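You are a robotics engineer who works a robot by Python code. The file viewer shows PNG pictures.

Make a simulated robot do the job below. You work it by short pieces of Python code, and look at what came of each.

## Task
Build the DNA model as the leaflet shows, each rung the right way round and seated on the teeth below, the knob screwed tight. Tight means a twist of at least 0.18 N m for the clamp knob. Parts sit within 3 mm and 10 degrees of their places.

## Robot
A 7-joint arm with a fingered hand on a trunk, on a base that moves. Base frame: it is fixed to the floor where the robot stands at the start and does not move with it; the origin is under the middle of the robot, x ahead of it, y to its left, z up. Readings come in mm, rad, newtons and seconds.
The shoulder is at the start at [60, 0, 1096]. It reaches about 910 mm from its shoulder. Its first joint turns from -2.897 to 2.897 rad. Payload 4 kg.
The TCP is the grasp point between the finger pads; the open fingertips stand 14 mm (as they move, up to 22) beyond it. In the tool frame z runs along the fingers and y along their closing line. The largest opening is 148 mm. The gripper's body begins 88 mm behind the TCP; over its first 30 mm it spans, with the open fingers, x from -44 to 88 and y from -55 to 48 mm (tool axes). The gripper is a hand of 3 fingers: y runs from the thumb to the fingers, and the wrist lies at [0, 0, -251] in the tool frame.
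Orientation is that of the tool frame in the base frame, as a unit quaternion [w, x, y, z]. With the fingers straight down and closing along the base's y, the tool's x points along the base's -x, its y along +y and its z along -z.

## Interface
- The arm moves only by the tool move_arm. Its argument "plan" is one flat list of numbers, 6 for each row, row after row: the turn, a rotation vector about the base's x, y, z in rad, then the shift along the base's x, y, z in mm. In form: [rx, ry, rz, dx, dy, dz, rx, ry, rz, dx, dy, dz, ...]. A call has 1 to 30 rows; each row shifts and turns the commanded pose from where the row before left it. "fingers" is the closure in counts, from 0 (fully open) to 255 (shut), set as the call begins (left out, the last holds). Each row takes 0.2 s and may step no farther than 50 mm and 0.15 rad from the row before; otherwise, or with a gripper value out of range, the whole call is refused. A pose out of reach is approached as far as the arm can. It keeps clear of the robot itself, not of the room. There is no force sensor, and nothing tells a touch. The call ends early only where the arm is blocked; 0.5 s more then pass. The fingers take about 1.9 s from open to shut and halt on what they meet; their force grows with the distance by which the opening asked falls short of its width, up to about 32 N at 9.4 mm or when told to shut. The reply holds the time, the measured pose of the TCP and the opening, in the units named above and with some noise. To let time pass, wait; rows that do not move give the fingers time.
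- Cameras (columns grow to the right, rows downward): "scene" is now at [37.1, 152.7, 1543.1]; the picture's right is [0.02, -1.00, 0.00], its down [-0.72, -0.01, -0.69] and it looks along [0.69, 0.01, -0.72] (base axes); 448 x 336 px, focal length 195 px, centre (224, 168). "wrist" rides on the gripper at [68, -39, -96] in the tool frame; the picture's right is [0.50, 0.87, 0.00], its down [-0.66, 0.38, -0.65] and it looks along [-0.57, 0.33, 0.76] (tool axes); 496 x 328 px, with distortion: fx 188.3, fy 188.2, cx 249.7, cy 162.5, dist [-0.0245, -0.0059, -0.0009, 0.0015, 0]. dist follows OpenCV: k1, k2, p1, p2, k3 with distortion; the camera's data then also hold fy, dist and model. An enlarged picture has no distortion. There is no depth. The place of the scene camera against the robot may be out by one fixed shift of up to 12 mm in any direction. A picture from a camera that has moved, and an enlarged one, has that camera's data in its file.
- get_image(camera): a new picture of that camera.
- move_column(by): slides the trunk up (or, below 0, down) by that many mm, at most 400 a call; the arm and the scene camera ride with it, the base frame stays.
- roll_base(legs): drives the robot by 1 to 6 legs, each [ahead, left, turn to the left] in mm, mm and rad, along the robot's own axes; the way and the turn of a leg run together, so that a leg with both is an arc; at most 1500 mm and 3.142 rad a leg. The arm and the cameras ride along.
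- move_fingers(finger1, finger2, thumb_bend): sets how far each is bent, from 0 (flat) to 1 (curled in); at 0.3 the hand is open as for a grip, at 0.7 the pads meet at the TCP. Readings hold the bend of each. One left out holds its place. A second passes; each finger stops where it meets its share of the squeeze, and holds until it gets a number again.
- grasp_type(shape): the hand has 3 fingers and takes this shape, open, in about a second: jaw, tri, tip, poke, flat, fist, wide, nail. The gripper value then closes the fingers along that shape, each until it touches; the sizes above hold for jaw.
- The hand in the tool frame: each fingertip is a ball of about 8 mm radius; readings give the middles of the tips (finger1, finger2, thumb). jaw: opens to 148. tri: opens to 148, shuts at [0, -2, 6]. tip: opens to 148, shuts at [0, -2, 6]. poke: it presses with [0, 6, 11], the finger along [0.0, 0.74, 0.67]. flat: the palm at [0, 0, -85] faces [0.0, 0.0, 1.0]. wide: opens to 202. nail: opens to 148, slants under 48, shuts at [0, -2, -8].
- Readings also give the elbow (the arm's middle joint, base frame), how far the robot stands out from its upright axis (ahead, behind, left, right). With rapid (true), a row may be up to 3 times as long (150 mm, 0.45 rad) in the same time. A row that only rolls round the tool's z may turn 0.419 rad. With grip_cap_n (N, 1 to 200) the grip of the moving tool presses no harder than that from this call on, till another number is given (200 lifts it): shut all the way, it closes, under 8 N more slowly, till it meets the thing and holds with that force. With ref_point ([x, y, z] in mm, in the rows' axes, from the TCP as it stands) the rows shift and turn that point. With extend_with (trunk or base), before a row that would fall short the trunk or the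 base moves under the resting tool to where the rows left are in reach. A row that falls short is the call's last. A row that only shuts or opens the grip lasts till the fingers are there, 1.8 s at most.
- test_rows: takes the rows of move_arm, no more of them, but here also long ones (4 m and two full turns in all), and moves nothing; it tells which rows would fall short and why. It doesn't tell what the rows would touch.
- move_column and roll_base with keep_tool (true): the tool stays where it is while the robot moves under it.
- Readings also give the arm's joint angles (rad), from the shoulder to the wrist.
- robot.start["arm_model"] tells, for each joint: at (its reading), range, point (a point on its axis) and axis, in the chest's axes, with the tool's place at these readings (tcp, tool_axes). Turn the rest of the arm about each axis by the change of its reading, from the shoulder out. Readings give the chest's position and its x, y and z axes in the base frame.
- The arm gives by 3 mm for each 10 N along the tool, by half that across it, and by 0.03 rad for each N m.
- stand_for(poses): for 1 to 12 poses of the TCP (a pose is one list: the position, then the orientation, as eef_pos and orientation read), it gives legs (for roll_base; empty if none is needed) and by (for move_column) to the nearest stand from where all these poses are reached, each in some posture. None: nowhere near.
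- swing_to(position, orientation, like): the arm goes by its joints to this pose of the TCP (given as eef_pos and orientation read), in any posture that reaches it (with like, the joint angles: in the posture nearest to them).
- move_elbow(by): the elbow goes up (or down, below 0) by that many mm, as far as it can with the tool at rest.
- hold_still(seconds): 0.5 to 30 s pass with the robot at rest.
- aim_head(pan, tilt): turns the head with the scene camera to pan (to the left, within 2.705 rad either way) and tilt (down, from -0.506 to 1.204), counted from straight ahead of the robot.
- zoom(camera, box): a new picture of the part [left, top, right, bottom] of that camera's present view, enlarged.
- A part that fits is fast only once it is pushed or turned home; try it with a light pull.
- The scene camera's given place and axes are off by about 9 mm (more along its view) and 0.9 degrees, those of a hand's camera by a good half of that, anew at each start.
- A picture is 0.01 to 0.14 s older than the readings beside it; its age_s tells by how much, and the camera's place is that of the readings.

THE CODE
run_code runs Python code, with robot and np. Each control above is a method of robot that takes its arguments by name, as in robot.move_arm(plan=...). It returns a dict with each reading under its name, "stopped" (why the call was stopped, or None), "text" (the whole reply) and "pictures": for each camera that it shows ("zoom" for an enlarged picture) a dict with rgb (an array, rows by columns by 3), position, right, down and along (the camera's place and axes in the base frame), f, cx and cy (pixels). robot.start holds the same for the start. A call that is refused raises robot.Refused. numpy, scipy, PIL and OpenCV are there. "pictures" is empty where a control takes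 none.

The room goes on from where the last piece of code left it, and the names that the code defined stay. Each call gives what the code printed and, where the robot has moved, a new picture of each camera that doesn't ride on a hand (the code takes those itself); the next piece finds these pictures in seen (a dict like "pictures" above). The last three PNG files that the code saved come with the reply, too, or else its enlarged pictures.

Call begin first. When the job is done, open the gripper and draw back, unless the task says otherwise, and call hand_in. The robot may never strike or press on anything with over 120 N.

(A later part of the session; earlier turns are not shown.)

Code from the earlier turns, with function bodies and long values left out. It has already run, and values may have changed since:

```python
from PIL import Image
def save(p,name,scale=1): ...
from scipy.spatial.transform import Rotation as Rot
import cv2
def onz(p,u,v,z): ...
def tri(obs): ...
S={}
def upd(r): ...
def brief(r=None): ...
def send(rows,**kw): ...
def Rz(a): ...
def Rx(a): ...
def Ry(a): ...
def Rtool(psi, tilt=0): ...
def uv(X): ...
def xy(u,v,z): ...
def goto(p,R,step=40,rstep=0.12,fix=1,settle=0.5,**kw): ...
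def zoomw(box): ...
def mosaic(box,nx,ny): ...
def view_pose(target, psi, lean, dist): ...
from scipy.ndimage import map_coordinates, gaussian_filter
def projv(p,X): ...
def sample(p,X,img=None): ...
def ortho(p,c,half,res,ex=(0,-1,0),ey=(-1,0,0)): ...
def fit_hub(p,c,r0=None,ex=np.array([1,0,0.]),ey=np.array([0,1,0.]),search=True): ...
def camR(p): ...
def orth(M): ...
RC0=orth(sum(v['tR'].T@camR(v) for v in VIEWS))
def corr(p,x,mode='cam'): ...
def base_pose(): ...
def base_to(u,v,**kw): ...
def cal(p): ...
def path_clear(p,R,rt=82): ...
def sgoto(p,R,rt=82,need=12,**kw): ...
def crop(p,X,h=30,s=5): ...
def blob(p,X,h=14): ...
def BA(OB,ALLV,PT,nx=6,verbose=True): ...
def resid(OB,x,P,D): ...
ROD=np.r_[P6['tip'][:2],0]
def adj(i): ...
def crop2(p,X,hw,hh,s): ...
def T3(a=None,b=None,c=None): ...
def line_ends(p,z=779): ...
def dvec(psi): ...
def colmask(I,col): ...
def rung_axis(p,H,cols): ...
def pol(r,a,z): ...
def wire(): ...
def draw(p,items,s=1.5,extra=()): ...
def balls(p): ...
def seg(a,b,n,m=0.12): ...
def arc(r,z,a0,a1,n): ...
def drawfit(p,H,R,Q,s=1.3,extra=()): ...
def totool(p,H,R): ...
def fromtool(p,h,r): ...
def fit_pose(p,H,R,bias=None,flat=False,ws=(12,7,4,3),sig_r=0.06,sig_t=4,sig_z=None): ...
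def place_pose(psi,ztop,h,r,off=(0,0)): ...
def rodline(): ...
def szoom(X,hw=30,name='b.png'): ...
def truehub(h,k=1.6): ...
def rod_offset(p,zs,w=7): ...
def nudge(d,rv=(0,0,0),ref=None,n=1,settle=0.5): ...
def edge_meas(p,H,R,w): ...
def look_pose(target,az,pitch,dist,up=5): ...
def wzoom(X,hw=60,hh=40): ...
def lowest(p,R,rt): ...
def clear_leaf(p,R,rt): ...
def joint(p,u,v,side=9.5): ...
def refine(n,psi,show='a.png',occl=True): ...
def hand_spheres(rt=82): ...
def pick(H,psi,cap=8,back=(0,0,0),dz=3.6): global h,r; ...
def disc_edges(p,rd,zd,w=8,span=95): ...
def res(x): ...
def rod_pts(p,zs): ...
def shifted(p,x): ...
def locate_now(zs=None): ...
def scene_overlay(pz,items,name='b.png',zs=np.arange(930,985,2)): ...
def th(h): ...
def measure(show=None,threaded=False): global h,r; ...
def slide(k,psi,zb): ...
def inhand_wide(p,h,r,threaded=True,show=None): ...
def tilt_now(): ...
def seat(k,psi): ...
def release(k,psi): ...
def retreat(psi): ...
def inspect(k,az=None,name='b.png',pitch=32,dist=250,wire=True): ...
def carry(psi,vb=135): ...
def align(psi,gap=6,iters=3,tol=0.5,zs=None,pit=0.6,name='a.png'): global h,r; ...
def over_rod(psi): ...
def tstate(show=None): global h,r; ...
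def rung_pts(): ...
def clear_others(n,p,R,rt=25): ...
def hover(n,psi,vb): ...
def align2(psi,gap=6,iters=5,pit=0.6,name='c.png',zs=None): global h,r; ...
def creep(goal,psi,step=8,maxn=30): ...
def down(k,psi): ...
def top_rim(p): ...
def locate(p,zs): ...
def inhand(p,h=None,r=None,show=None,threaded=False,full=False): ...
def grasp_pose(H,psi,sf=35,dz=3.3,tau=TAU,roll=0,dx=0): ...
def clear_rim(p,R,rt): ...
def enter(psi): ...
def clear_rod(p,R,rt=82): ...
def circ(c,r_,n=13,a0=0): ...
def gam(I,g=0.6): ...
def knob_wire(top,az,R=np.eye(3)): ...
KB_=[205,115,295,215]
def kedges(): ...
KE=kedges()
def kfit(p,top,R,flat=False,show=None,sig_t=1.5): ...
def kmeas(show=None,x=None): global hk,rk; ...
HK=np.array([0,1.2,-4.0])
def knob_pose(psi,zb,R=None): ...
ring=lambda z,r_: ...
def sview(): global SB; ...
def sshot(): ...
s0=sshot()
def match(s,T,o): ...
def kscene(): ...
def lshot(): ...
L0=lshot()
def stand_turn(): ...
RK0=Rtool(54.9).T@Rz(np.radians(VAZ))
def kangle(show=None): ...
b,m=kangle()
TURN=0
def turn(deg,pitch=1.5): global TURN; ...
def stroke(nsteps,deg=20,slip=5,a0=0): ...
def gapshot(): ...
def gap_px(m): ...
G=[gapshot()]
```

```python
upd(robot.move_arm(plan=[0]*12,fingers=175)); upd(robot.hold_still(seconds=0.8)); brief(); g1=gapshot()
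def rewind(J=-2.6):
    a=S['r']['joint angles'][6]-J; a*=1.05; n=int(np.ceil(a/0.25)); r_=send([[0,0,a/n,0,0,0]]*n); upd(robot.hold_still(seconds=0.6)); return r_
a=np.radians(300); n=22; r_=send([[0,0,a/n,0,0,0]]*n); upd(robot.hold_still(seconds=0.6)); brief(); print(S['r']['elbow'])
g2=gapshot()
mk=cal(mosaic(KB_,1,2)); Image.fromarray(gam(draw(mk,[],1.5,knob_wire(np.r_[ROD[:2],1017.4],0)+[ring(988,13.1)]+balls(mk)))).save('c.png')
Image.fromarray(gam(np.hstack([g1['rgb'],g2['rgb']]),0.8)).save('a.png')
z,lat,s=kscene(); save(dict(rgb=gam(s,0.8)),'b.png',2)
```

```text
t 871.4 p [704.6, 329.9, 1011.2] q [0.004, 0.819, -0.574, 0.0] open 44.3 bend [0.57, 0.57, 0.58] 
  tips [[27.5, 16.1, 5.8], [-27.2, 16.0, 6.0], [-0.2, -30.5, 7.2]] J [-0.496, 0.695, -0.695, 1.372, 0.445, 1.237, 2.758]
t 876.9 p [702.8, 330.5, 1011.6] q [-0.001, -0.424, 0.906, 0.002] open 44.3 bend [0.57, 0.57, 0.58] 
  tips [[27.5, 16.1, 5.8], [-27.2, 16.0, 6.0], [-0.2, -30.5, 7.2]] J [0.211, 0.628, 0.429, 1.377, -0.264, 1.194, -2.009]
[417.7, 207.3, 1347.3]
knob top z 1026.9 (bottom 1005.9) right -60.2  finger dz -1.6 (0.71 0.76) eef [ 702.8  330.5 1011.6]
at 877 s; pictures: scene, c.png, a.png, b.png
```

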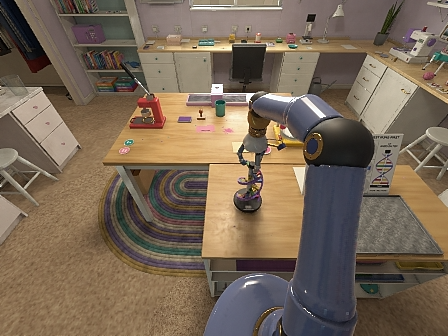

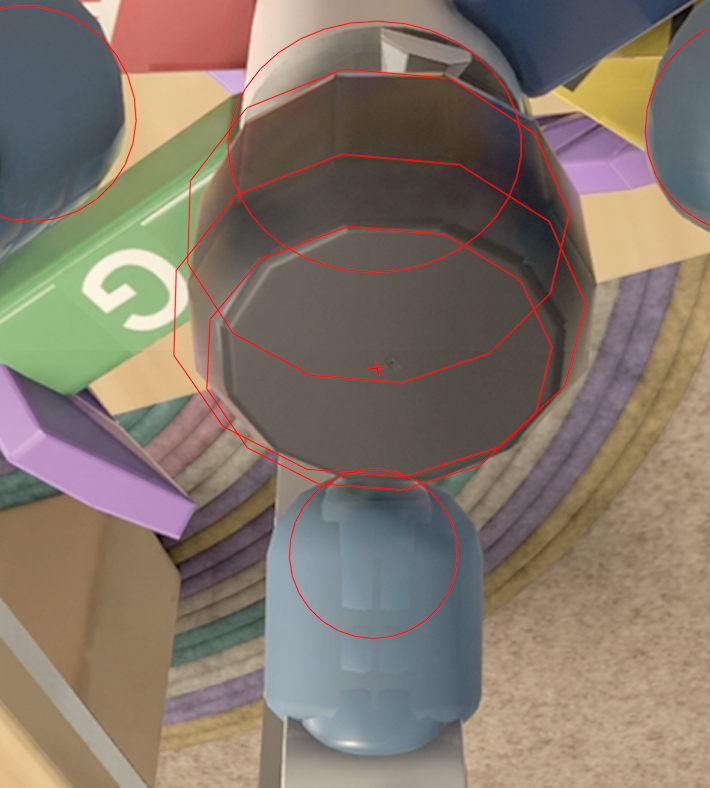

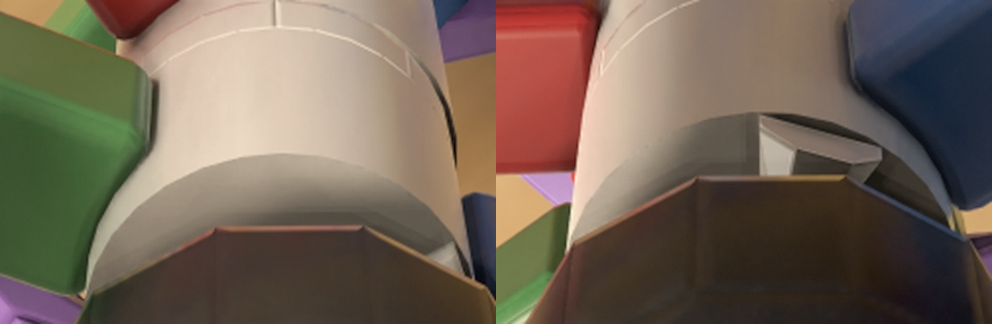

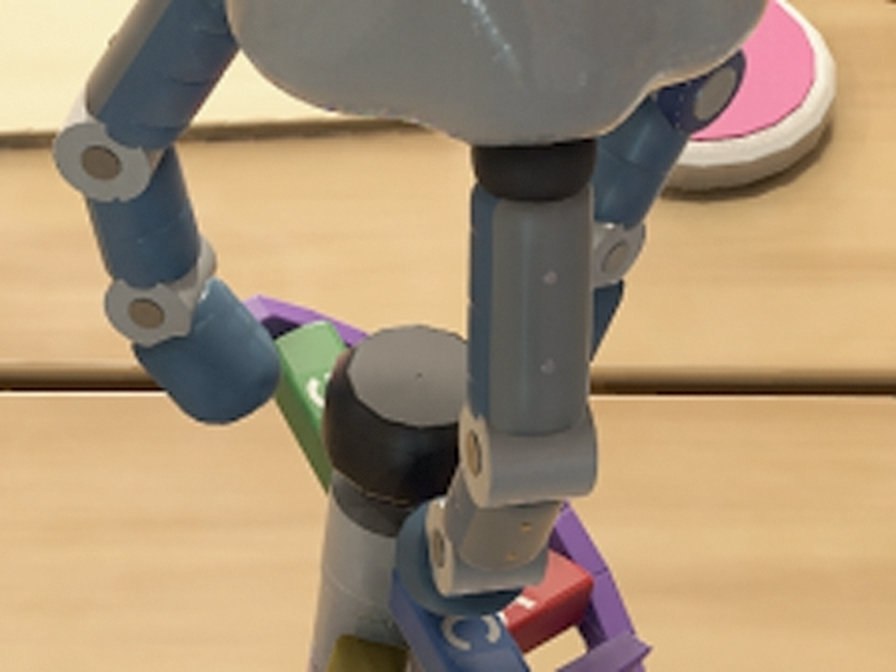

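```python
g=totool(mk,onz(mk,390/1.5,362/1.5,1016.2),np.eye(3))[0]; print(g)
cen=S['R']@np.r_[g[:2],0]; a=np.radians(30)
send([[0,0,a/4,0,0,0]]*4,ref_point=[float(x) for x in cen]); upd(robot.hold_still(seconds=0.5))
d=S['R']@np.r_[g[:2]-HK[:2],0]; print(d); nudge([d[0],d[1],-0.3])
upd(robot.move_arm(plan=[0]*18,fingers=255,grip_cap_n=10)); upd(robot.hold_still(seconds=1.2)); brief()
b,m=kangle(); print(b); kscene(); A0=b[1]
print(stroke(13,a0=A0)); kscene()
```

```text
[ 1.454  0.189 -4.599]
[ 0.743 -1.607 -0.002]
t 882.8 p [704.3, 328.6, 1010.1] q [-0.002, -0.643, 0.766, 0.001] open 24.6 bend [0.63, 0.63, 0.64] 
  tips [[19.0, 10.5, 5.7], [-18.6, 10.9, 6.0], [0.6, -19.1, 6.2]] J [0.26, 0.646, 0.508, 1.379, -0.319, 1.203, -2.496]
(np.float64(1.4640439344249028), np.float64(0.0), np.float64(5.0), np.float64(13.0))
knob top z 1016.0 (bottom 995.0) right -0.2  finger dz -26.6 (0.90 0.92) eef [ 704.3  328.6 1010.1]
340 J7 -2.182 stand -0.5 0.8 0.98 knob [1.52 1.5  6.   9.  ] [ 704.2  328.3 1010.5] [[19.0, 10.5, 5.7], [-18.3, 9.9, 5.6], [0.6, -19.1, 6.2]]
360 J7 -1.864 stand -0.6 0.8 0.98 knob [1.76 1.5  3.   8.  ] [ 702.8  327.3 1010.6] [[19.0, 10.5, 5.7], [-19.1, 11.5, 5.2], [0.5, -20.0, 6.1]]
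380 J7 -1.548 stand -0.5 0.8 0.98 knob [1.78 3.   4.   7.  ] [ 702.5  327.  1010.7] [[19.0, 10.5, 5.7], [-18.9, 11.1, 5.6], [-0.4, -20.1, 6.0]]
400 J7 -1.225 stand -0.4 0.8 0.98 knob [ 1.63  1.5   1.   10.  ] [ 702.3  328.1 1009.8] [[17.6, 10.8, 6.2], [-18.9, 11.1, 5.6], [1.1, -18.9, 6.3]]
420 J7 -0.909 stand -0.1 0.8 0.98 knob [1.73 0.   5.   7.  ] [ 702.4  328.  1010.1] [[18.6, 10.7, 5.3], [-18.9, 11.1, 5.6], [-0.6, -19.0, 6.4]]
440 J7 -0.592 stand -0.2 0.5 0.98 knob [1.75 0.   6.   5.  ] [ 701.9  328.  1010.2] [[18.6, 10.7, 5.3], [-18.9, 11.1, 5.6], [-0.6, -19.0, 6.4]]
460 J7 -0.269 stand -2.1 -1.5 0.94 knob [1.78 0.   4.   1.  ] [ 702.3  327.5 1011.7] [[18.6, 10.7, 5.3], [-18.9, 11.1, 5.6], [-0.6, -19.0, 6.4]]
stand
knob top z 1017.3 (bottom 996.3) right 1.0  finger dz 8.3 (0.75 0.74) eef [ 702.3  327.5 1011.7]
at 894 s; pictures: scene, a.png, b.png
```

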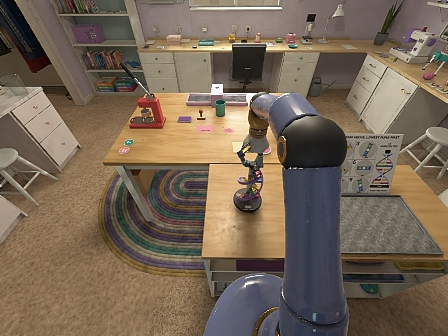

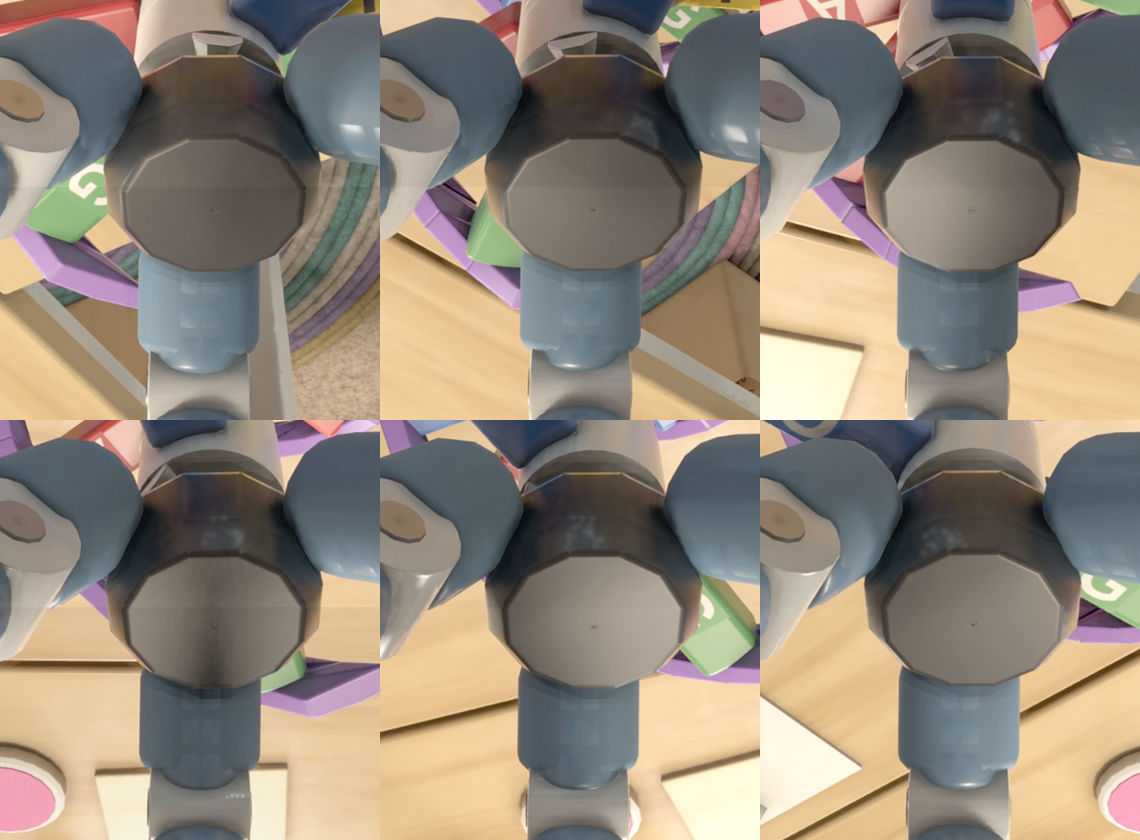

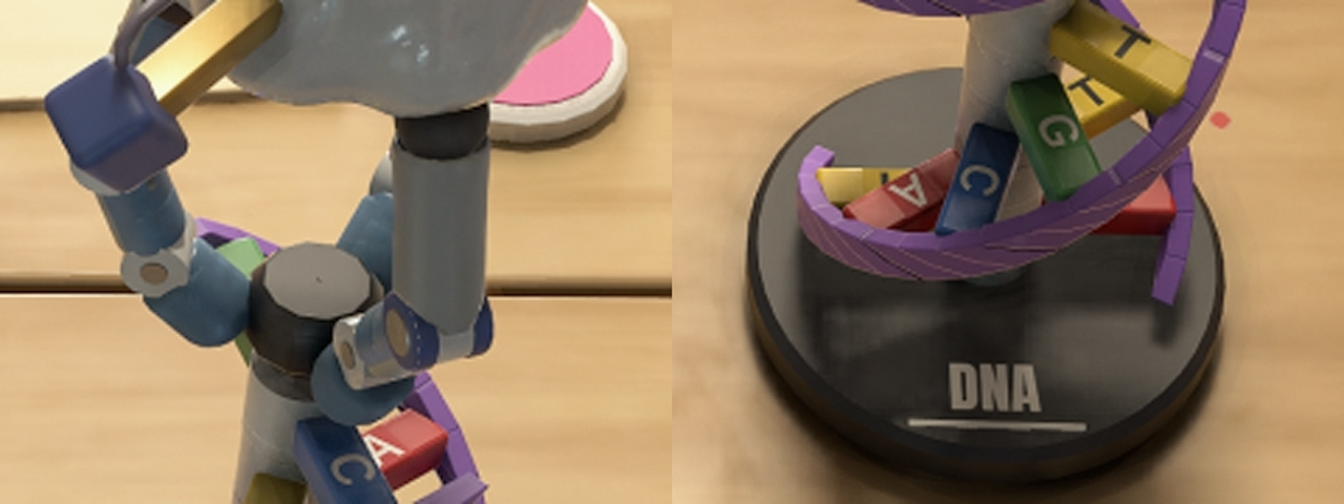

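```python
upd(robot.move_arm(plan=[0]*12,fingers=175)); upd(robot.hold_still(seconds=0.8)); brief()
print(stand_turn()); z,lat,s=kscene()
mk=cal(mosaic(KB_,1,2)); Image.fromarray(gam(draw(mk,[],1.5,knob_wire(np.r_[ROD[:2],1015.7],0)+[ring(988,13.1)]+balls(mk)))).save('a.png')
Image.fromarray(np.vstack([np.hstack([gam(s,0.8),lshot()['rgb']]),np.hstack([gam(s0,0.8),L0['rgb']])])).resize((1344,1008)).save('b.png')
```

```text
t 896.5 p [702.8, 327.2, 1012.6] q [0.0, 0.5, 0.866, 0.001] open 46.7 bend [0.57, 0.58, 0.57] 
  tips [[27.4, 16.0, 5.1], [-27.2, 15.1, 5.7], [-0.1, -32.2, 6.0]] J [-0.061, 0.586, 0.002, 1.389, 0.0, 1.164, -0.269]
(np.float64(-2.491304347826087), np.float64(-1.5), 0.9469911456108093)
knob top z 1026.9 (bottom 1005.9) right -60.4  finger dz -37.1 (0.72 0.73) eef [ 702.8  327.2 1012.6]
at 897 s; pictures: scene, a.png, b.png
```

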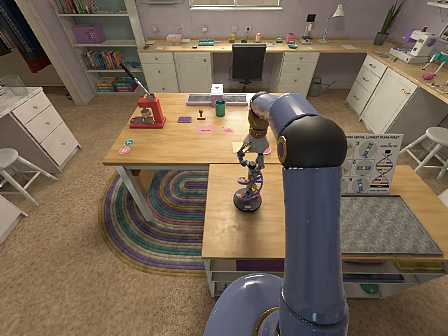

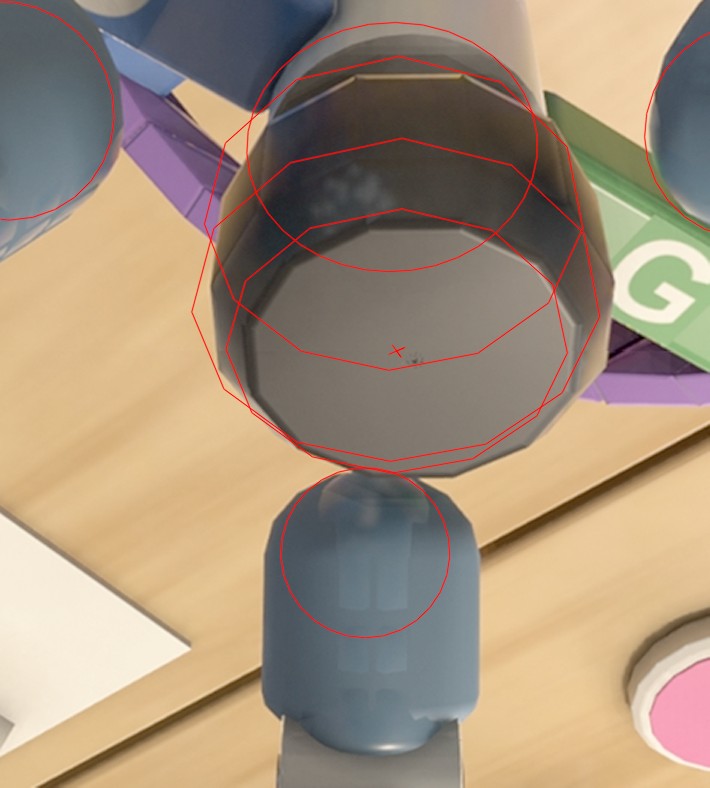

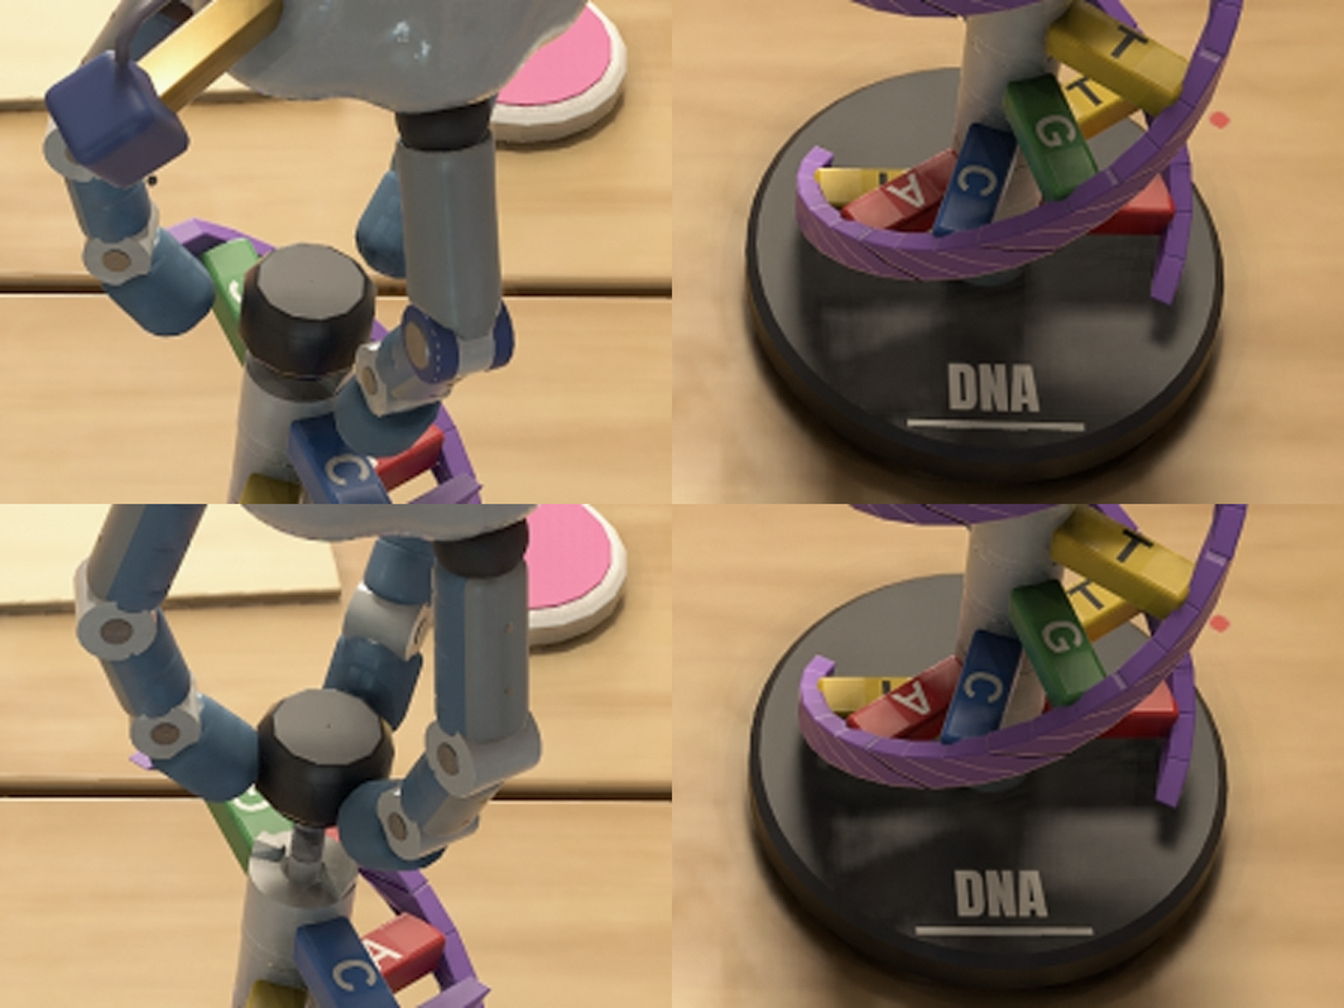

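```python
def mark(m,guess):
    # find the knob's polygon; returns the top centre's pixel and the polygon angle
    pass
def kpose(zt):
    m=cal(mosaic(KB_,1,2)); I=gaussian_filter(np.log(m['rgb'].mean(2)+8),0.8); best=None; gy,gx=np.gradient(I)
    Pl=np.array([e[0] for e in KE if e[3]==0]); Tl=np.array([e[1] for e in KE if e[3]==0]); base=m['tp']+m['tR']@np.r_[HK[:2],zt]
    for a in np.arange(-15,15,1.0):
        Rw=m['tR']@RK0@Rz(np.radians(a)); P=Pl@Rw.T; Tt=Tl@Rw.T
        q=projv(m,base+P); t=projv(m,base+P+0.5*Tt)-q; t/=np.linalg.norm(t,axis=1)[:,None]; n=np.c_[-t[:,1],t[:,0]]
        du,dv=np.meshgrid(np.arange(-40,41,1.0),np.arange(-40,41,1.0)); sc=0
        for qi,ni,ti in zip(q,n,t):
            x=np.clip(np.round(qi[0]+du).astype(int),0,I.shape[1]-1); y=np.clip(np.round(qi[1]+dv).astype(int),0,I.shape[0]-1); g1=gx[y,x]; g2=gy[y,x]
            sc=sc+np.minimum(np.maximum(np.abs(g1*ni[0]+g2*ni[1])-2*np.abs(g1*ti[0]+g2*ti[1]),0),0.05)
        j=np.unravel_index(sc.argmax(),sc.shape)
        if best is None or sc[j]>best[0]: best=(sc[j],a,du[j],dv[j])
    q=projv(m,base)+best[2:]; X=onz(m,q[0],q[1],base[2]); return totool(m,X,np.eye(3))[0],best[1],best[0],m
def regrip(ktop,cap,press,J=-2.5):
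    g,a,sc,m=kpose(S['p'][2]-ktop); print('knob at',g,a,sc)
    back=np.degrees(S['r']['joint angles'][6]-J)*1.09; back=max(0,30*np.floor(back/30+0.3))+a
    cen=S['R']@np.r_[g[:2],0]; n=int(max(1,np.ceil(abs(np.radians(back))/0.14)))
    rows=[[0,0,np.radians(back)/n,0,0,0]]*n
    for i in range(0,n,30): upd(robot.move_arm(plan=[float(x) for row in rows[i:i+30] for x in row],ref_point=[float(x) for x in S['R']@np.r_[g[:2],0]]))
    upd(robot.hold_still(seconds=0.6))
    for it in range(2):
        zt=S['p'][2]-ktop; g,a,sc,m=kpose(zt); d=S['R']@np.r_[g[:2]-HK[:2],0]; dz=(-3.3-zt); print('knob at',g.round(2),a,round(sc,2),'move',d.round(2),round(dz,2))
        if np.linalg.norm(d)<0.6 and abs(dz)<0.9: break
        nudge([0.8*d[0],0.8*d[1],0.7*dz],[0,0,np.radians(a)*(abs(a)>2)])
    upd(robot.move_arm(plan=[0]*18,fingers=255,grip_cap_n=cap)); upd(robot.hold_still(seconds=1.2))
    nudge([0,0,-press],n=3); brief(); b,m=kangle(); print(b,stand_turn()); return b[1]
def stroke(nsteps,deg=20,slip=5,a0=0,Jmax=1.9,sthr=1.5):
    ims=[]; why='done'; s0_=stand_turn()[0]
    for i in range(nsteps):
        if S['r']['joint angles'][6]+np.radians(deg)>Jmax: why='limit'; break
        r_=turn(deg); st=stand_turn(); b,m=kangle(); ims.append(cv2.resize(gam(m['rgb']),(380,420)))
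        print(TURN,'J7',S['r']['joint angles'][6],'stand %.1f %.1f %.2f'%st,'knob',np.round(b,2),S['p'],S['r']['fingertips'])
        if r_.get('stopped'): why='stopped'; break
        if abs(st[0]-s0_)>sthr or st[2]<0.7: why='stand'; break
        if abs((b[1]-a0+15)%30-15)>slip: why='slip'; break
    ims=ims[-6:]
    while 0<len(ims)<6: ims.append(ims[0]*0)
    if ims: Image.fromarray(np.vstack([np.hstack(ims[:3]),np.hstack(ims[3:])])).save('a.png')
    Image.fromarray(np.hstack([gam(sshot(),0.8),lshot()['rgb']])).resize((1344,504)).save('b.png'); return why
A0=regrip(1015.7,14,3.5)
print(stroke(18,deg=15,a0=A0))
```

```text
knob at [ 1.652  2.204 -3.097] 0.0 1.7818861572439064
knob at [ 1.77  2.13 -3.29] 0.0 1.34 move [-1.69 -1.07  0.01] 0.0
knob at [ 0.06  1.3  -3.7 ] 2.0 1.57 move [-0.11 -0.    0.  ] 0.4
t 905.9 p [705.1, 330.9, 1010.9] q [-0.002, -0.499, 0.867, -0.002] open 27.4 bend [0.63, 0.64, 0.63] 
  tips [[19.0, 10.8, 4.6], [-16.2, 10.0, 5.0], [0.3, -19.3, 5.4]] J [0.215, 0.637, 0.445, 1.372, -0.283, 1.199, -2.164]
(np.float64(1.4545966911412536), np.float64(3.0), np.float64(2.0), np.float64(-3.0)) (np.float64(-2.740434782608696), np.float64(-1.75), 0.9553292393684387)
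475 J7 -1.936 stand -2.6 -1.8 0.95 knob [ 1.64  1.5   0.   -3.  ] [ 705.   330.5 1010.8] [[19.1, 9.8, 4.7], [-17.2, 10.9, 4.8], [0.3, -19.3, 5.4]]
490 J7 -1.695 stand -2.6 -1.5 0.95 knob [ 1.8  1.5 -4.   0. ] [ 703.4  329.7 1011.2] [[18.2, 11.3, 4.7], [-17.0, 9.6, 4.8], [0.3, -19.3, 5.4]]
505 J7 -1.459 stand -2.7 -1.5 0.95 knob [ 1.7  0.  -5.  -2. ] [ 703.3  329.9 1011.2] [[18.2, 10.2, 5.3], [-17.0, 9.6, 4.8], [0.3, -19.3, 5.4]]
520 J7 -1.22 stand -2.6 -1.8 0.95 knob [ 1.65  0.   -2.    1.  ] [ 703.3  329.5 1011. ] [[18.2, 10.2, 5.3], [-17.0, 9.6, 4.8], [0.3, -19.3, 5.4]]
535 J7 -0.983 stand -2.6 -1.5 0.95 knob [ 1.67  3.   -2.    3.  ] [ 703.1  329.4 1010.9] [[18.2, 10.2, 5.3], [-17.0, 9.6, 4.8], [0.3, -19.3, 5.4]]
550 J7 -0.742 stand -2.9 -1.8 0.95 knob [ 1.69  0.   -3.    5.  ] [ 702.5  328.4 1009.5] [[18.2, 10.2, 5.3], [-17.0, 9.6, 4.8], [0.3, -19.3, 5.4]]
565 J7 -0.499 stand -2.7 -1.8 0.95 knob [1.66 0.   0.   3.  ] [ 702.3  328.4 1009.4] [[18.2, 10.2, 5.3], [-17.0, 9.6, 4.8], [0.3, -19.3, 5.4]]
580 J7 -0.262 stand -2.7 -1.5 0.95 knob [ 1.79  1.5  -1.    1.  ] [ 702.1  328.5 1009.6] [[17.7, 11.6, 4.8], [-17.0, 9.6, 4.8], [0.3, -19.3, 5.4]]
595 J7 -0.023 stand -2.7 -1.8 0.95 knob [1.8 1.5 1.  1. ] [ 702.2  328.5 1010.4] [[18.6, 10.6, 5.2], [-18.1, 8.9, 5.6], [0.3, -19.3, 5.4]]
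610 J7 0.22 stand -2.9 -1.8 0.96 knob [1.78 3.   2.   2.  ] [ 701.8  328.8 1010.3] [[18.0, 11.7, 5.7], [-17.4, 10.7, 6.2], [0.3, -19.3, 5.4]]
625 J7 0.457 stand -2.9 -1.8 0.95 knob [1.65 1.5  1.   5.  ] [ 701.9  329.1 1010.3] [[18.0, 11.7, 5.7], [-17.9, 10.1, 6.0], [0.3, -19.3, 5.4]]
640 J7 0.698 stand -2.7 -1.8 0.95 knob [1.42 0.   1.   3.  ] [ 702.3  331.7 1009.1] [[18.0, 11.7, 5.7], [-17.9, 10.1, 6.0], [0.3, -19.3, 5.4]]
655 J7 0.939 stand -2.7 -1.8 0.95 knob [1.15 3.   3.   1.  ] [ 702.2  332.  1009.1] [[18.3, 11.2, 4.6], [-18.7, 11.0, 6.3], [-0.2, -19.0, 5.4]]
670 J7 1.178 stand -2.7 -1.8 0.95 knob [1.36 0.   5.   3.  ] [ 702.8  331.1 1010.2] [[19.0, 11.6, 5.1], [-18.7, 11.0, 6.3], [-0.2, -19.0, 5.4]]
685 J7 1.414 stand -2.7 -1.8 0.95 knob [1.43 0.   5.   6.  ] [ 703.   332.2 1010.1] [[18.1, 10.7, 5.4], [-18.7, 11.0, 6.3], [-0.2, -19.0, 5.4]]
700 J7 1.656 stand -2.7 -1.8 0.95 knob [1.23 0.   8.   4.  ] [ 703.   332.4 1010.2] [[18.8, 11.3, 4.9], [-18.7, 11.0, 6.3], [-0.2, -19.0, 5.4]]
limit
at 929 s; pictures: scene, a.png, b.png
```

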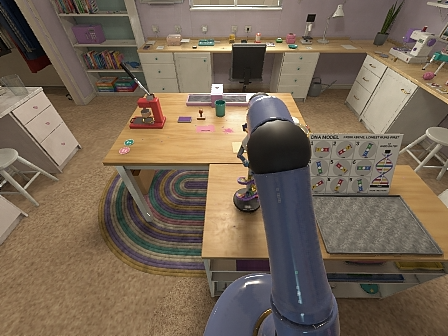

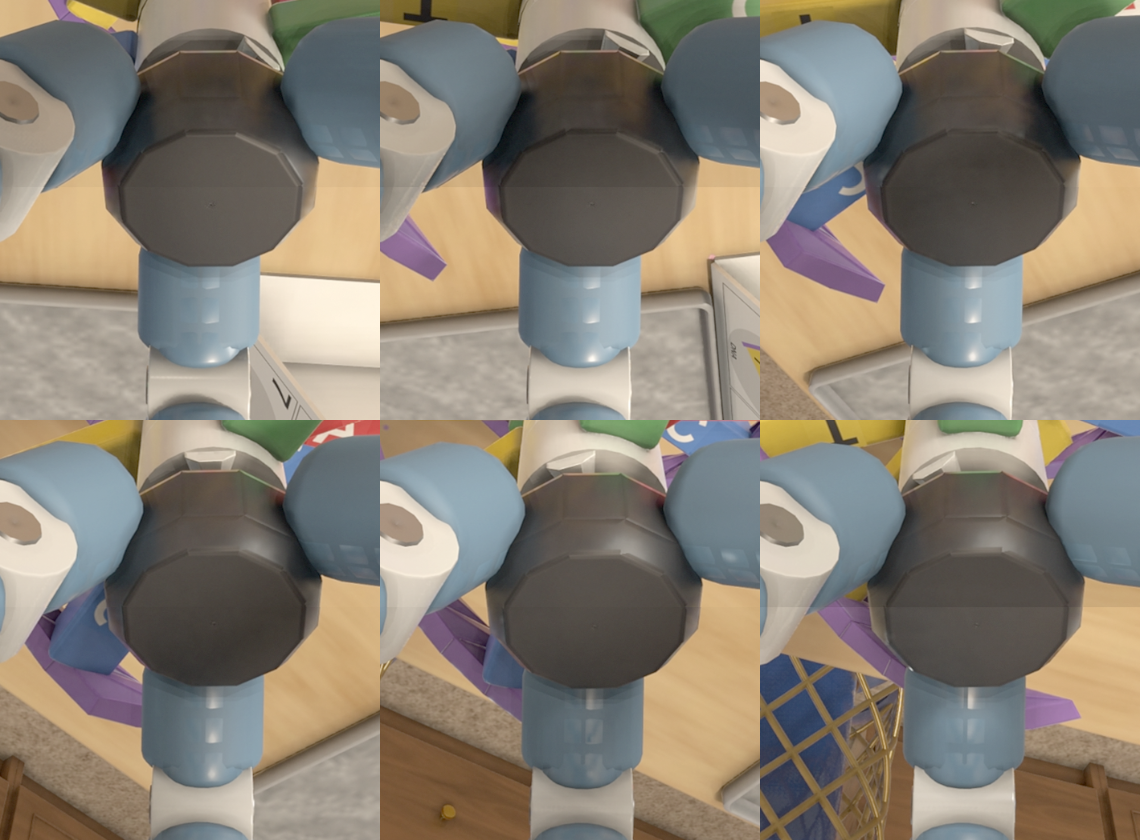

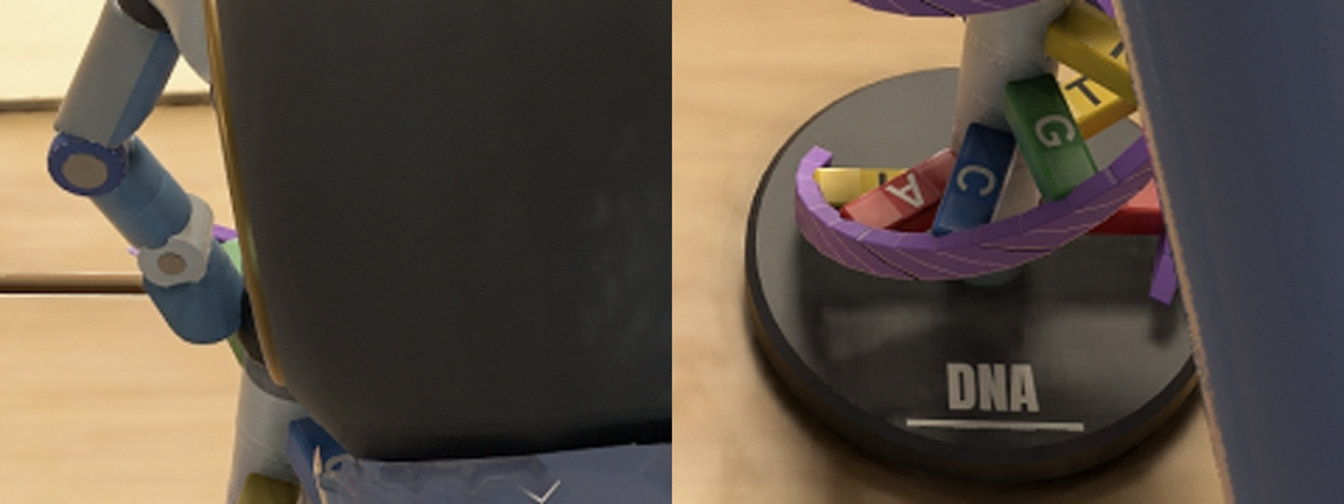

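```python
def bgshot(): return [zoomw(b) for b in ([165,225,225,320],[275,225,335,320],[170,10,330,100])]
def bg_rot(a,b):
    out=[]
    for p,q in zip(a,b):
        g0=cv2.cvtColor(p['rgb'],cv2.COLOR_RGB2GRAY); g1=cv2.cvtColor(q['rgb'],cv2.COLOR_RGB2GRAY)
        P=cv2.goodFeaturesToTrack(g0,80,0.03,10)
        if P is None: out.append(None); continue
        Q,st,er=cv2.calcOpticalFlowPyrLK(g0,g1,P,None,winSize=(25,25),maxLevel=3); B,st2,_=cv2.calcOpticalFlowPyrLK(g1,g0,Q,None,winSize=(25,25),maxLevel=3)
        ok=(st[:,0]>0)&(np.linalg.norm(B-P,axis=2)[:,0]<0.3)
        def az(pp,U):
            d=np.c_[(U[:,0]-pp['cx'])/pp['f'],(U[:,1]-pp['cy'])/pp['f'],np.ones(len(U))]@RC0.T; return np.arctan2(d[:,1],d[:,0])
        da=(az(p,P[ok,0])-az(q,Q[ok,0])+np.pi)%(2*np.pi)-np.pi
        out.append((round(float(np.median(da)),4),round(float(np.std(da)),4),int(ok.sum())) if ok.sum()>3 else None)
    return out
def yaw_of(R): return np.arctan2(R[1,1],R[0,1])
def let_go():
    a=bgshot(); p0=S['p'].copy(); R0_=S['R'].copy(); J0=np.array(S['r']['joint angles'])
    upd(robot.move_arm(plan=[0]*12,fingers=175)); upd(robot.hold_still(seconds=1.0)); b=bgshot()
    print('spring-back: dp',S['p']-p0,'clockwise %.4f'%(-Rot.from_matrix(S['R']@R0_.T).as_rotvec()[2]),'dJ',np.array(S['r']['joint angles'])-J0,'camera',bg_rot(a,b))
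    return a,b
a_,b_=let_go()
A0=regrip(1014.8,14,3.5)
print(stroke(18,deg=15,a0=A0))
```

```text
spring-back: dp [-0.8  0.5 -1.6] clockwise 0.0000 dJ [-0.002  0.     0.     0.003  0.002 -0.002  0.   ] camera [(0.002, 0.0027, 38), (0.001, 0.0035, 60), (0.0163, 0.0087, 76)]
knob at [ 0.403  3.345 -6.196] 0.0 1.197845053444322
knob at [-1.44  3.54 -8.19] 1.0 1.66 move [-1.31  2.41  0.01] 4.9
knob at [ 0.24  1.32 -5.3 ] 2.0 1.5 move [-0.22 -0.15  0.  ] 2.0
t 945.4 p [703.6, 329.7, 1011.0] q [-0.002, -0.501, 0.866, 0.001] open 28.2 bend [0.63, 0.63, 0.63] 
  tips [[18.8, 9.7, 5.5], [-18.4, 9.7, 5.1], [-0.8, -19.6, 6.0]] J [0.216, 0.637, 0.438, 1.37, -0.272, 1.199, -2.178]
(np.float64(1.569618125016251), np.float64(1.5), np.float64(0.0), np.float64(-5.0)) (np.float64(-2.366739130434783), np.float64(-2.75), 0.94696044921875)
715 J7 -1.943 stand -2.4 -3.0 0.94 knob [ 1.71  4.5   3.   -5.  ] [ 704.   329.6 1010.8] [[18.8, 9.7, 5.5], [-16.9, 11.1, 4.7], [-0.8, -19.6, 6.0]]
730 J7 -1.707 stand -2.2 -2.8 0.94 knob [ 1.8  1.5  2.  -5. ] [ 703.7  329.2 1010.8] [[18.8, 9.7, 5.5], [-18.2, 10.3, 5.3], [-0.8, -19.6, 6.0]]
745 J7 -1.471 stand -2.4 -2.8 0.95 knob [ 1.73  1.5   2.   -4.  ] [ 704.2  329.7 1009.5] [[18.8, 9.7, 5.5], [-18.2, 10.3, 5.3], [-0.8, -19.6, 6.0]]
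760 J7 -1.232 stand -2.5 -2.8 0.95 knob [ 1.63  3.   -3.   -4.  ] [ 704.   329.8 1009.6] [[18.8, 9.7, 5.5], [-18.2, 10.3, 5.3], [-0.8, -19.6, 6.0]]
775 J7 -0.993 stand -2.4 -2.8 0.94 knob [ 1.62  7.5   0.   -5.  ] [ 703.9  329.6 1009.3] [[18.8, 9.7, 5.5], [-18.2, 10.3, 5.3], [-0.8, -19.6, 6.0]]
slip
at 953 s; pictures: scene, a.png, b.png
```

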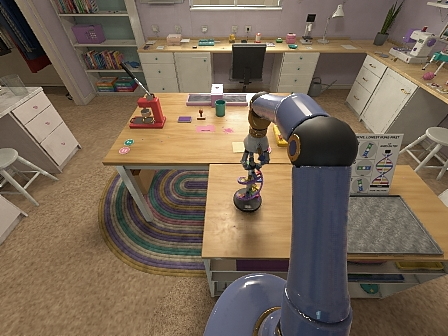

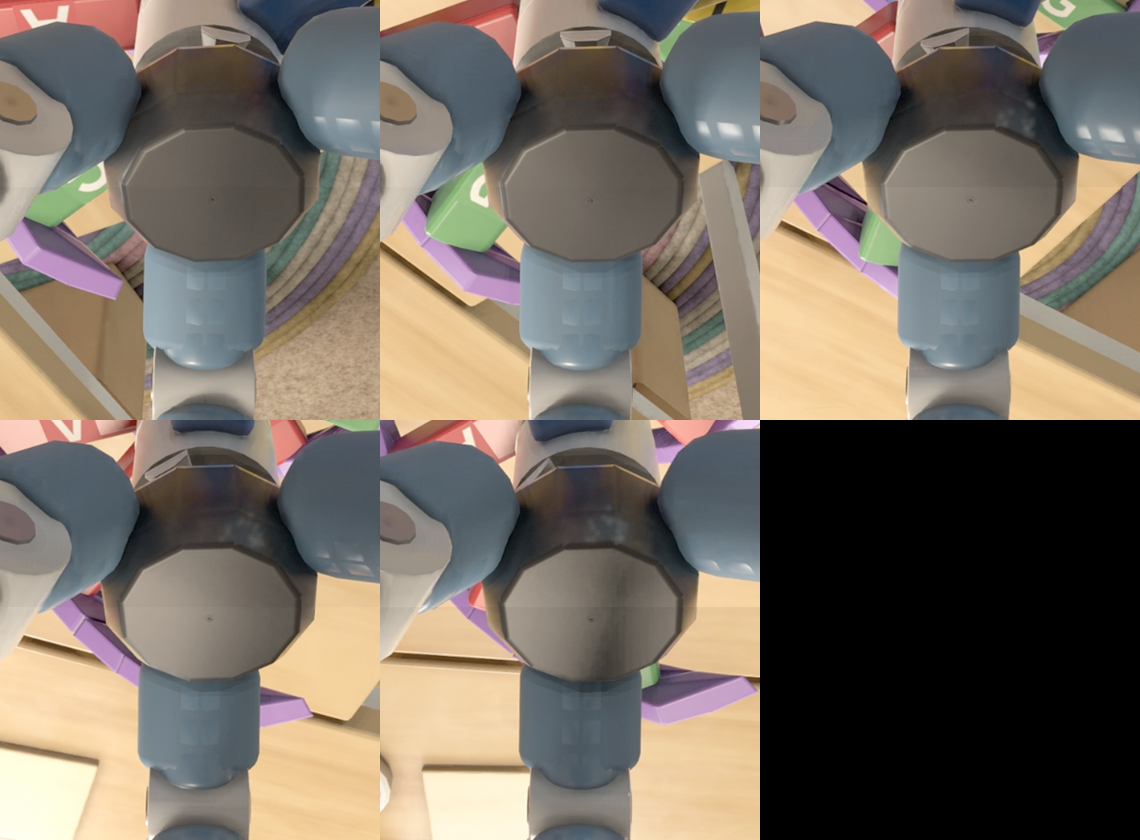

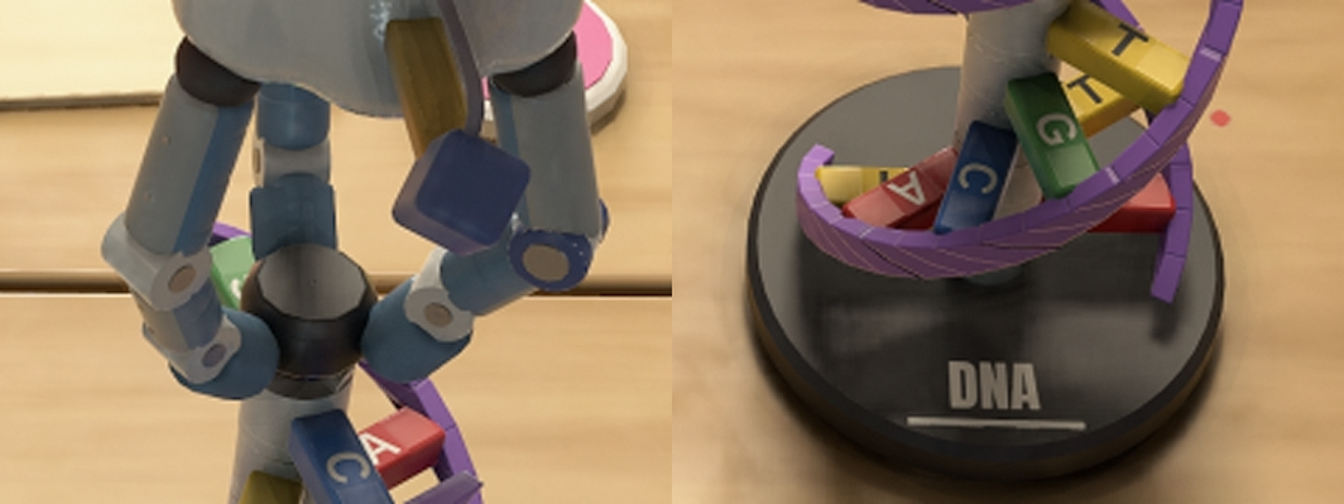

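```python
def kpose(zt=-4.0,rng=40):
    m=cal(mosaic(KB_,1,2)); I=gaussian_filter(np.log(m['rgb'].mean(2)+8),0.8); best=None; gy,gx=np.gradient(I); base=m['tp']+m['tR']@np.r_[HK[:2],zt]
    v=lambda r_,i,z:np.array(pol(r_,30*i,z)); E=[]
    for i in range(12): E+=[(p_,t_,0) for p_,t_ in seg(v(12.55,i,0),v(12.55,i+1,0),4,0.12)]+[(p_,t_,1) for p_,t_ in seg(v(16.05,i,-16.4),v(16.05,i+1,-16.4),8,0.06)]
    Pl=np.array([e[0] for e in E]); Tl=np.array([e[1] for e in E]); lay=np.array([e[2] for e in E]); cd=m['position']-base; cd[2]=0; cd/=np.linalg.norm(cd)
    du,dv=np.meshgrid(np.arange(-rng,rng+1,1.0),np.arange(-rng,rng+1,1.0))
    for a in np.arange(-15,15,1.0):
        Rw=m['tR']@RK0@Rz(np.radians(a)); P=Pl@Rw.T; Tt=Tl@Rw.T; c=(P[:,:2]@cd[:2])/np.linalg.norm(P[:,:2],axis=1); use=(lay==0)|(c>0.8); P=P[use];Tt=Tt[use]; ly=lay[use]
        q=projv(m,base+P); t=projv(m,base+P+0.5*Tt)-q; t/=np.linalg.norm(t,axis=1)[:,None]; n=np.c_[-t[:,1],t[:,0]]; sc=[0,0]
        for qi,ni,ti,l in zip(q,n,t,ly):
            x=np.clip(np.round(qi[0]+du).astype(int),0,I.shape[1]-1); y=np.clip(np.round(qi[1]+dv).astype(int),0,I.shape[0]-1); g1=gx[y,x]; g2=gy[y,x]
            sc[l]=sc[l]+np.minimum(np.maximum(np.abs(g1*ni[0]+g2*ni[1])-3*np.abs(g1*ti[0]+g2*ti[1]),0),0.04)
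        s1=cv2.dilate(sc[1].astype(np.float32),np.ones((7,1),np.uint8))/(ly==1).sum(); tot=sc[0]/(ly==0).sum()+s1
        j=np.unravel_index(tot.argmax(),tot.shape)
        if best is None or tot[j]>best[0]: best=(tot[j],a,du[j],dv[j])
    q=projv(m,base)+best[2:]; X=onz(m,q[0],q[1],base[2]); return totool(m,X,np.eye(3))[0],best[1],best[0]*25,m
def kangle():
    g,a,sc,m=kpose(-4.0,22); return (sc,a,g[0],g[1]),m
b,m=kangle(); print(b); A0=b[1]
nudge([0,0,-1]); print(stroke(18,deg=15,a0=A0))
```

```text
(np.float64(1.8641365118721769), np.float64(3.0), np.float64(0.12817502705633332), np.float64(1.1214797018779266))
790 J7 -0.749 stand -2.4 -2.8 0.94 knob [1.88 4.   0.37 1.24] [ 703.8  329.6 1009.2] [[18.8, 9.7, 5.5], [-18.2, 10.3, 5.3], [-0.8, -19.6, 6.0]]
805 J7 -0.506 stand -2.4 -2.8 0.94 knob [1.92 3.   0.39 0.96] [ 703.8  329.6 1009.2] [[19.1, 9.3, 6.0], [-18.2, 10.3, 5.3], [-0.8, -19.6, 6.0]]
820 J7 -0.272 stand -2.2 -2.8 0.94 knob [1.98 4.   0.71 0.63] [ 703.8  329.6 1009. ] [[19.1, 9.3, 6.0], [-17.0, 9.8, 5.6], [-0.8, -19.6, 6.0]]
835 J7 -0.028 stand -2.5 -2.8 0.94 knob [1.97 4.   0.08 0.75] [ 702.8  329.9 1010. ] [[19.1, 9.3, 6.0], [-18.1, 8.7, 5.2], [-0.6, -20.3, 5.2]]
850 J7 0.208 stand -2.5 -2.8 0.95 knob [1.95 4.   0.18 0.02] [ 703.1  330.1 1010.3] [[19.1, 9.3, 6.0], [-18.1, 8.7, 5.2], [-0.6, -20.3, 5.2]]
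865 J7 0.452 stand -2.7 -2.8 0.95 knob [ 1.84  3.   -0.14  0.08] [ 702.9  330.2 1010.1] [[19.1, 9.3, 6.0], [-18.1, 8.7, 5.2], [-0.6, -20.3, 5.2]]
880 J7 0.693 stand -2.5 -2.8 0.95 knob [ 1.78  2.   -0.15  0.35] [ 702.7  330.2 1010.1] [[19.1, 9.3, 6.0], [-18.1, 8.7, 5.2], [-0.6, -20.3, 5.2]]
895 J7 0.932 stand -2.5 -3.0 0.95 knob [ 1.62  2.   -1.1   0.53] [ 703.   330.3 1010. ] [[18.0, 9.1, 4.8], [-18.6, 8.9, 5.6], [-0.6, -20.3, 5.2]]
910 J7 1.173 stand -2.5 -2.8 0.95 knob [ 1.67  3.   -0.6   0.49] [ 702.5  330.3 1009.9] [[18.4, 8.7, 5.3], [-18.8, 10.7, 5.3], [-0.6, -20.3, 5.2]]
925 J7 1.412 stand -2.7 -3.0 0.95 knob [ 1.7   2.   -0.93  0.82] [ 704.7  329.3 1010. ] [[17.8, 8.9, 4.9], [-18.8, 10.7, 5.3], [0.6, -20.2, 4.9]]
940 J7 1.648 stand -2.5 -3.8 0.94 knob [ 1.63  3.   -0.99  0.73] [ 705.2  329.4 1009.8] [[17.8, 8.9, 4.9], [-19.0, 9.8, 5.6], [0.6, -20.2, 4.9]]
limit
at 972 s; pictures: scene, a.png, b.png
```

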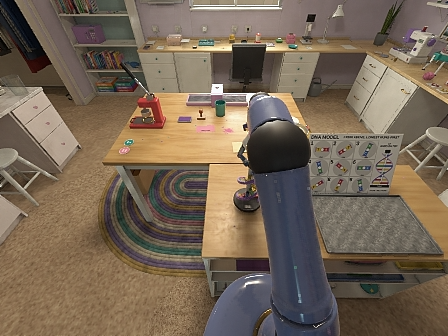

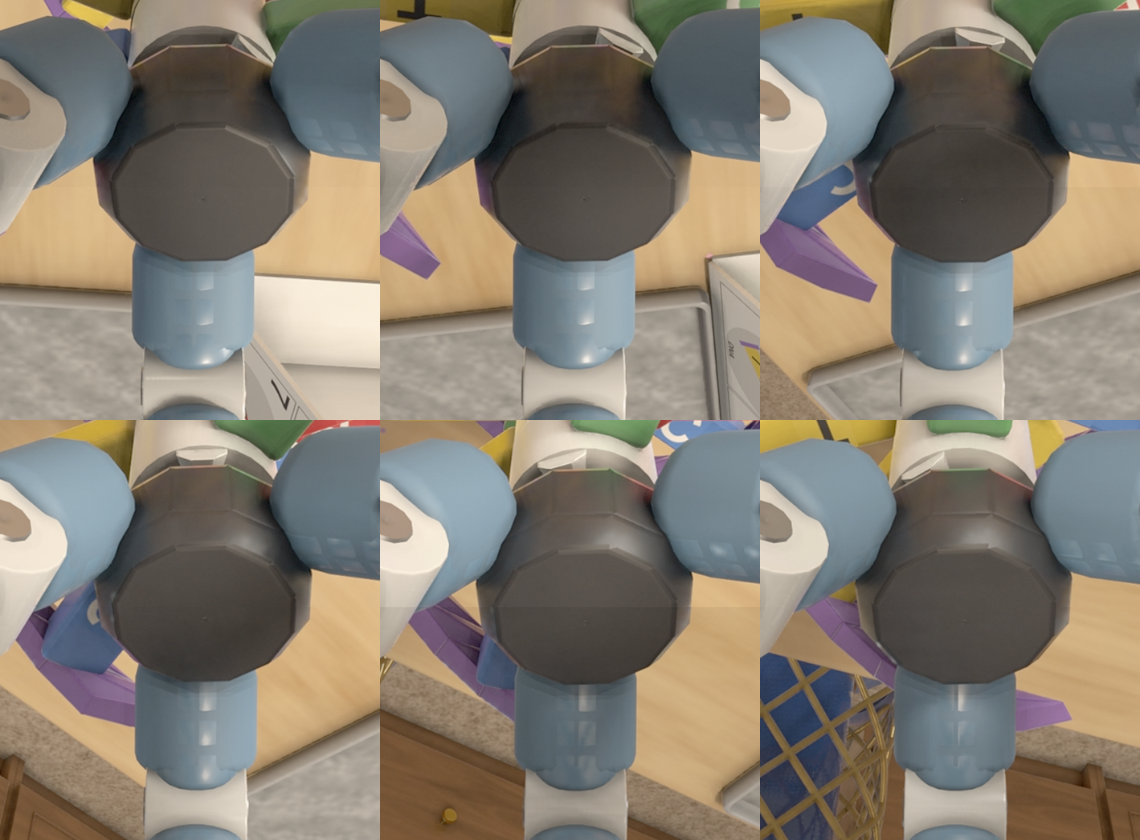

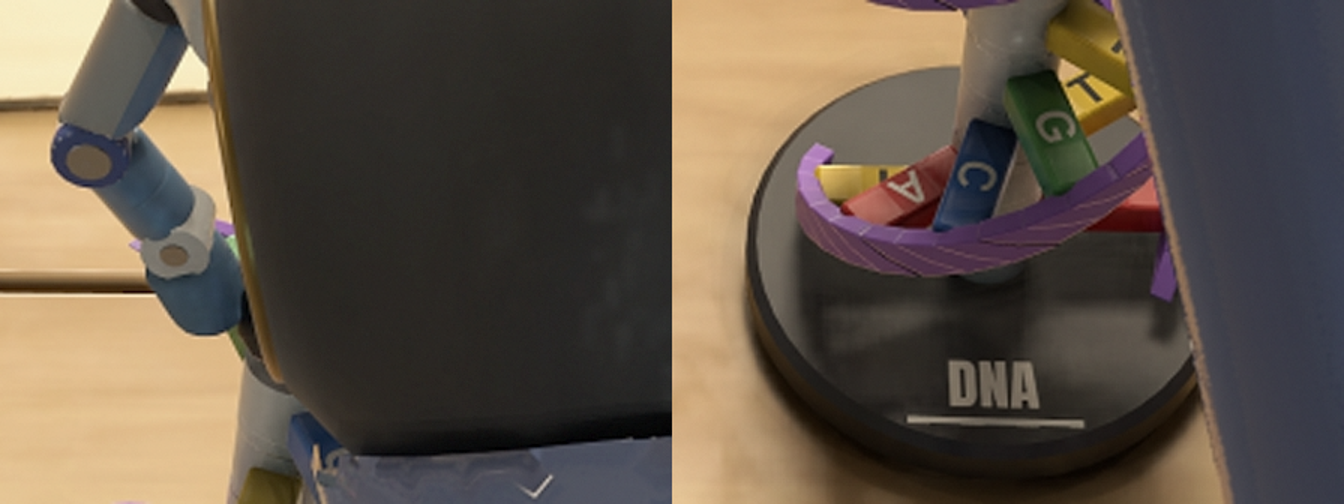

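```python
print(brief())
```

```text
t 972.1 p [705.2, 329.4, 1009.8] q [0.002, 1.0, 0.001, 0.001] open 28.4 bend [0.64, 0.63, 0.62] 
  tips [[17.8, 8.9, 4.9], [-19.0, 9.8, 5.6], [0.6, -20.2, 4.9]] J [-0.346, 0.634, -0.435, 1.377, 0.269, 1.187, 1.648]
None
at 972 s; pictures: none, as the robot has not moved
```

```python
let_go()
A0=regrip(1013.8,14,4)
print('A0',A0)
b,m=kangle(); Image.fromarray(gam(m['rgb'])).save('a.png')
Image.fromarray(np.hstack([gam(sshot(),0.8),lshot()['rgb']])).resize((1344,504)).save('b.png')
```

```text
spring-back: dp [-0.1  1.2 -1. ] clockwise -0.0000 dJ [ 0.     0.001  0.     0.     0.    -0.002 -0.002] camera [(-0.0002, 0.0018, 40), (-0.001, 0.0034, 58), (-0.011, 0.0202, 62)]
knob at [-3.119  1.349 -5.006] 3.0 1.5790561074424538
knob at [-3.87  0.08 -6.51] 1.0 1.56 move [ 2.74  2.95 -0.01] 3.2
knob at [-2.7   1.47 -2.11] -1.0 1.89 move [ 0.97  2.53 -0.01] -1.2
t 988.4 p [703.6, 331.5, 1008.4] q [-0.001, -0.524, 0.852, 0.001] open 28.2 bend [0.63, 0.64, 0.62] 
  tips [[18.2, 9.9, 5.5], [-17.7, 10.6, 5.4], [-0.1, -20.4, 4.8]] J [0.216, 0.637, 0.44, 1.377, -0.274, 1.192, -2.231]
(np.float64(1.7125812523990807), np.float64(-1.0), np.float64(-1.1434355508817433), np.float64(1.3599580393014827)) (np.float64(-2.6158695652173916), np.float64(-2.5), 0.9484388828277588)
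A0 -1.0
at 988 s; pictures: scene, a.png, b.png
```

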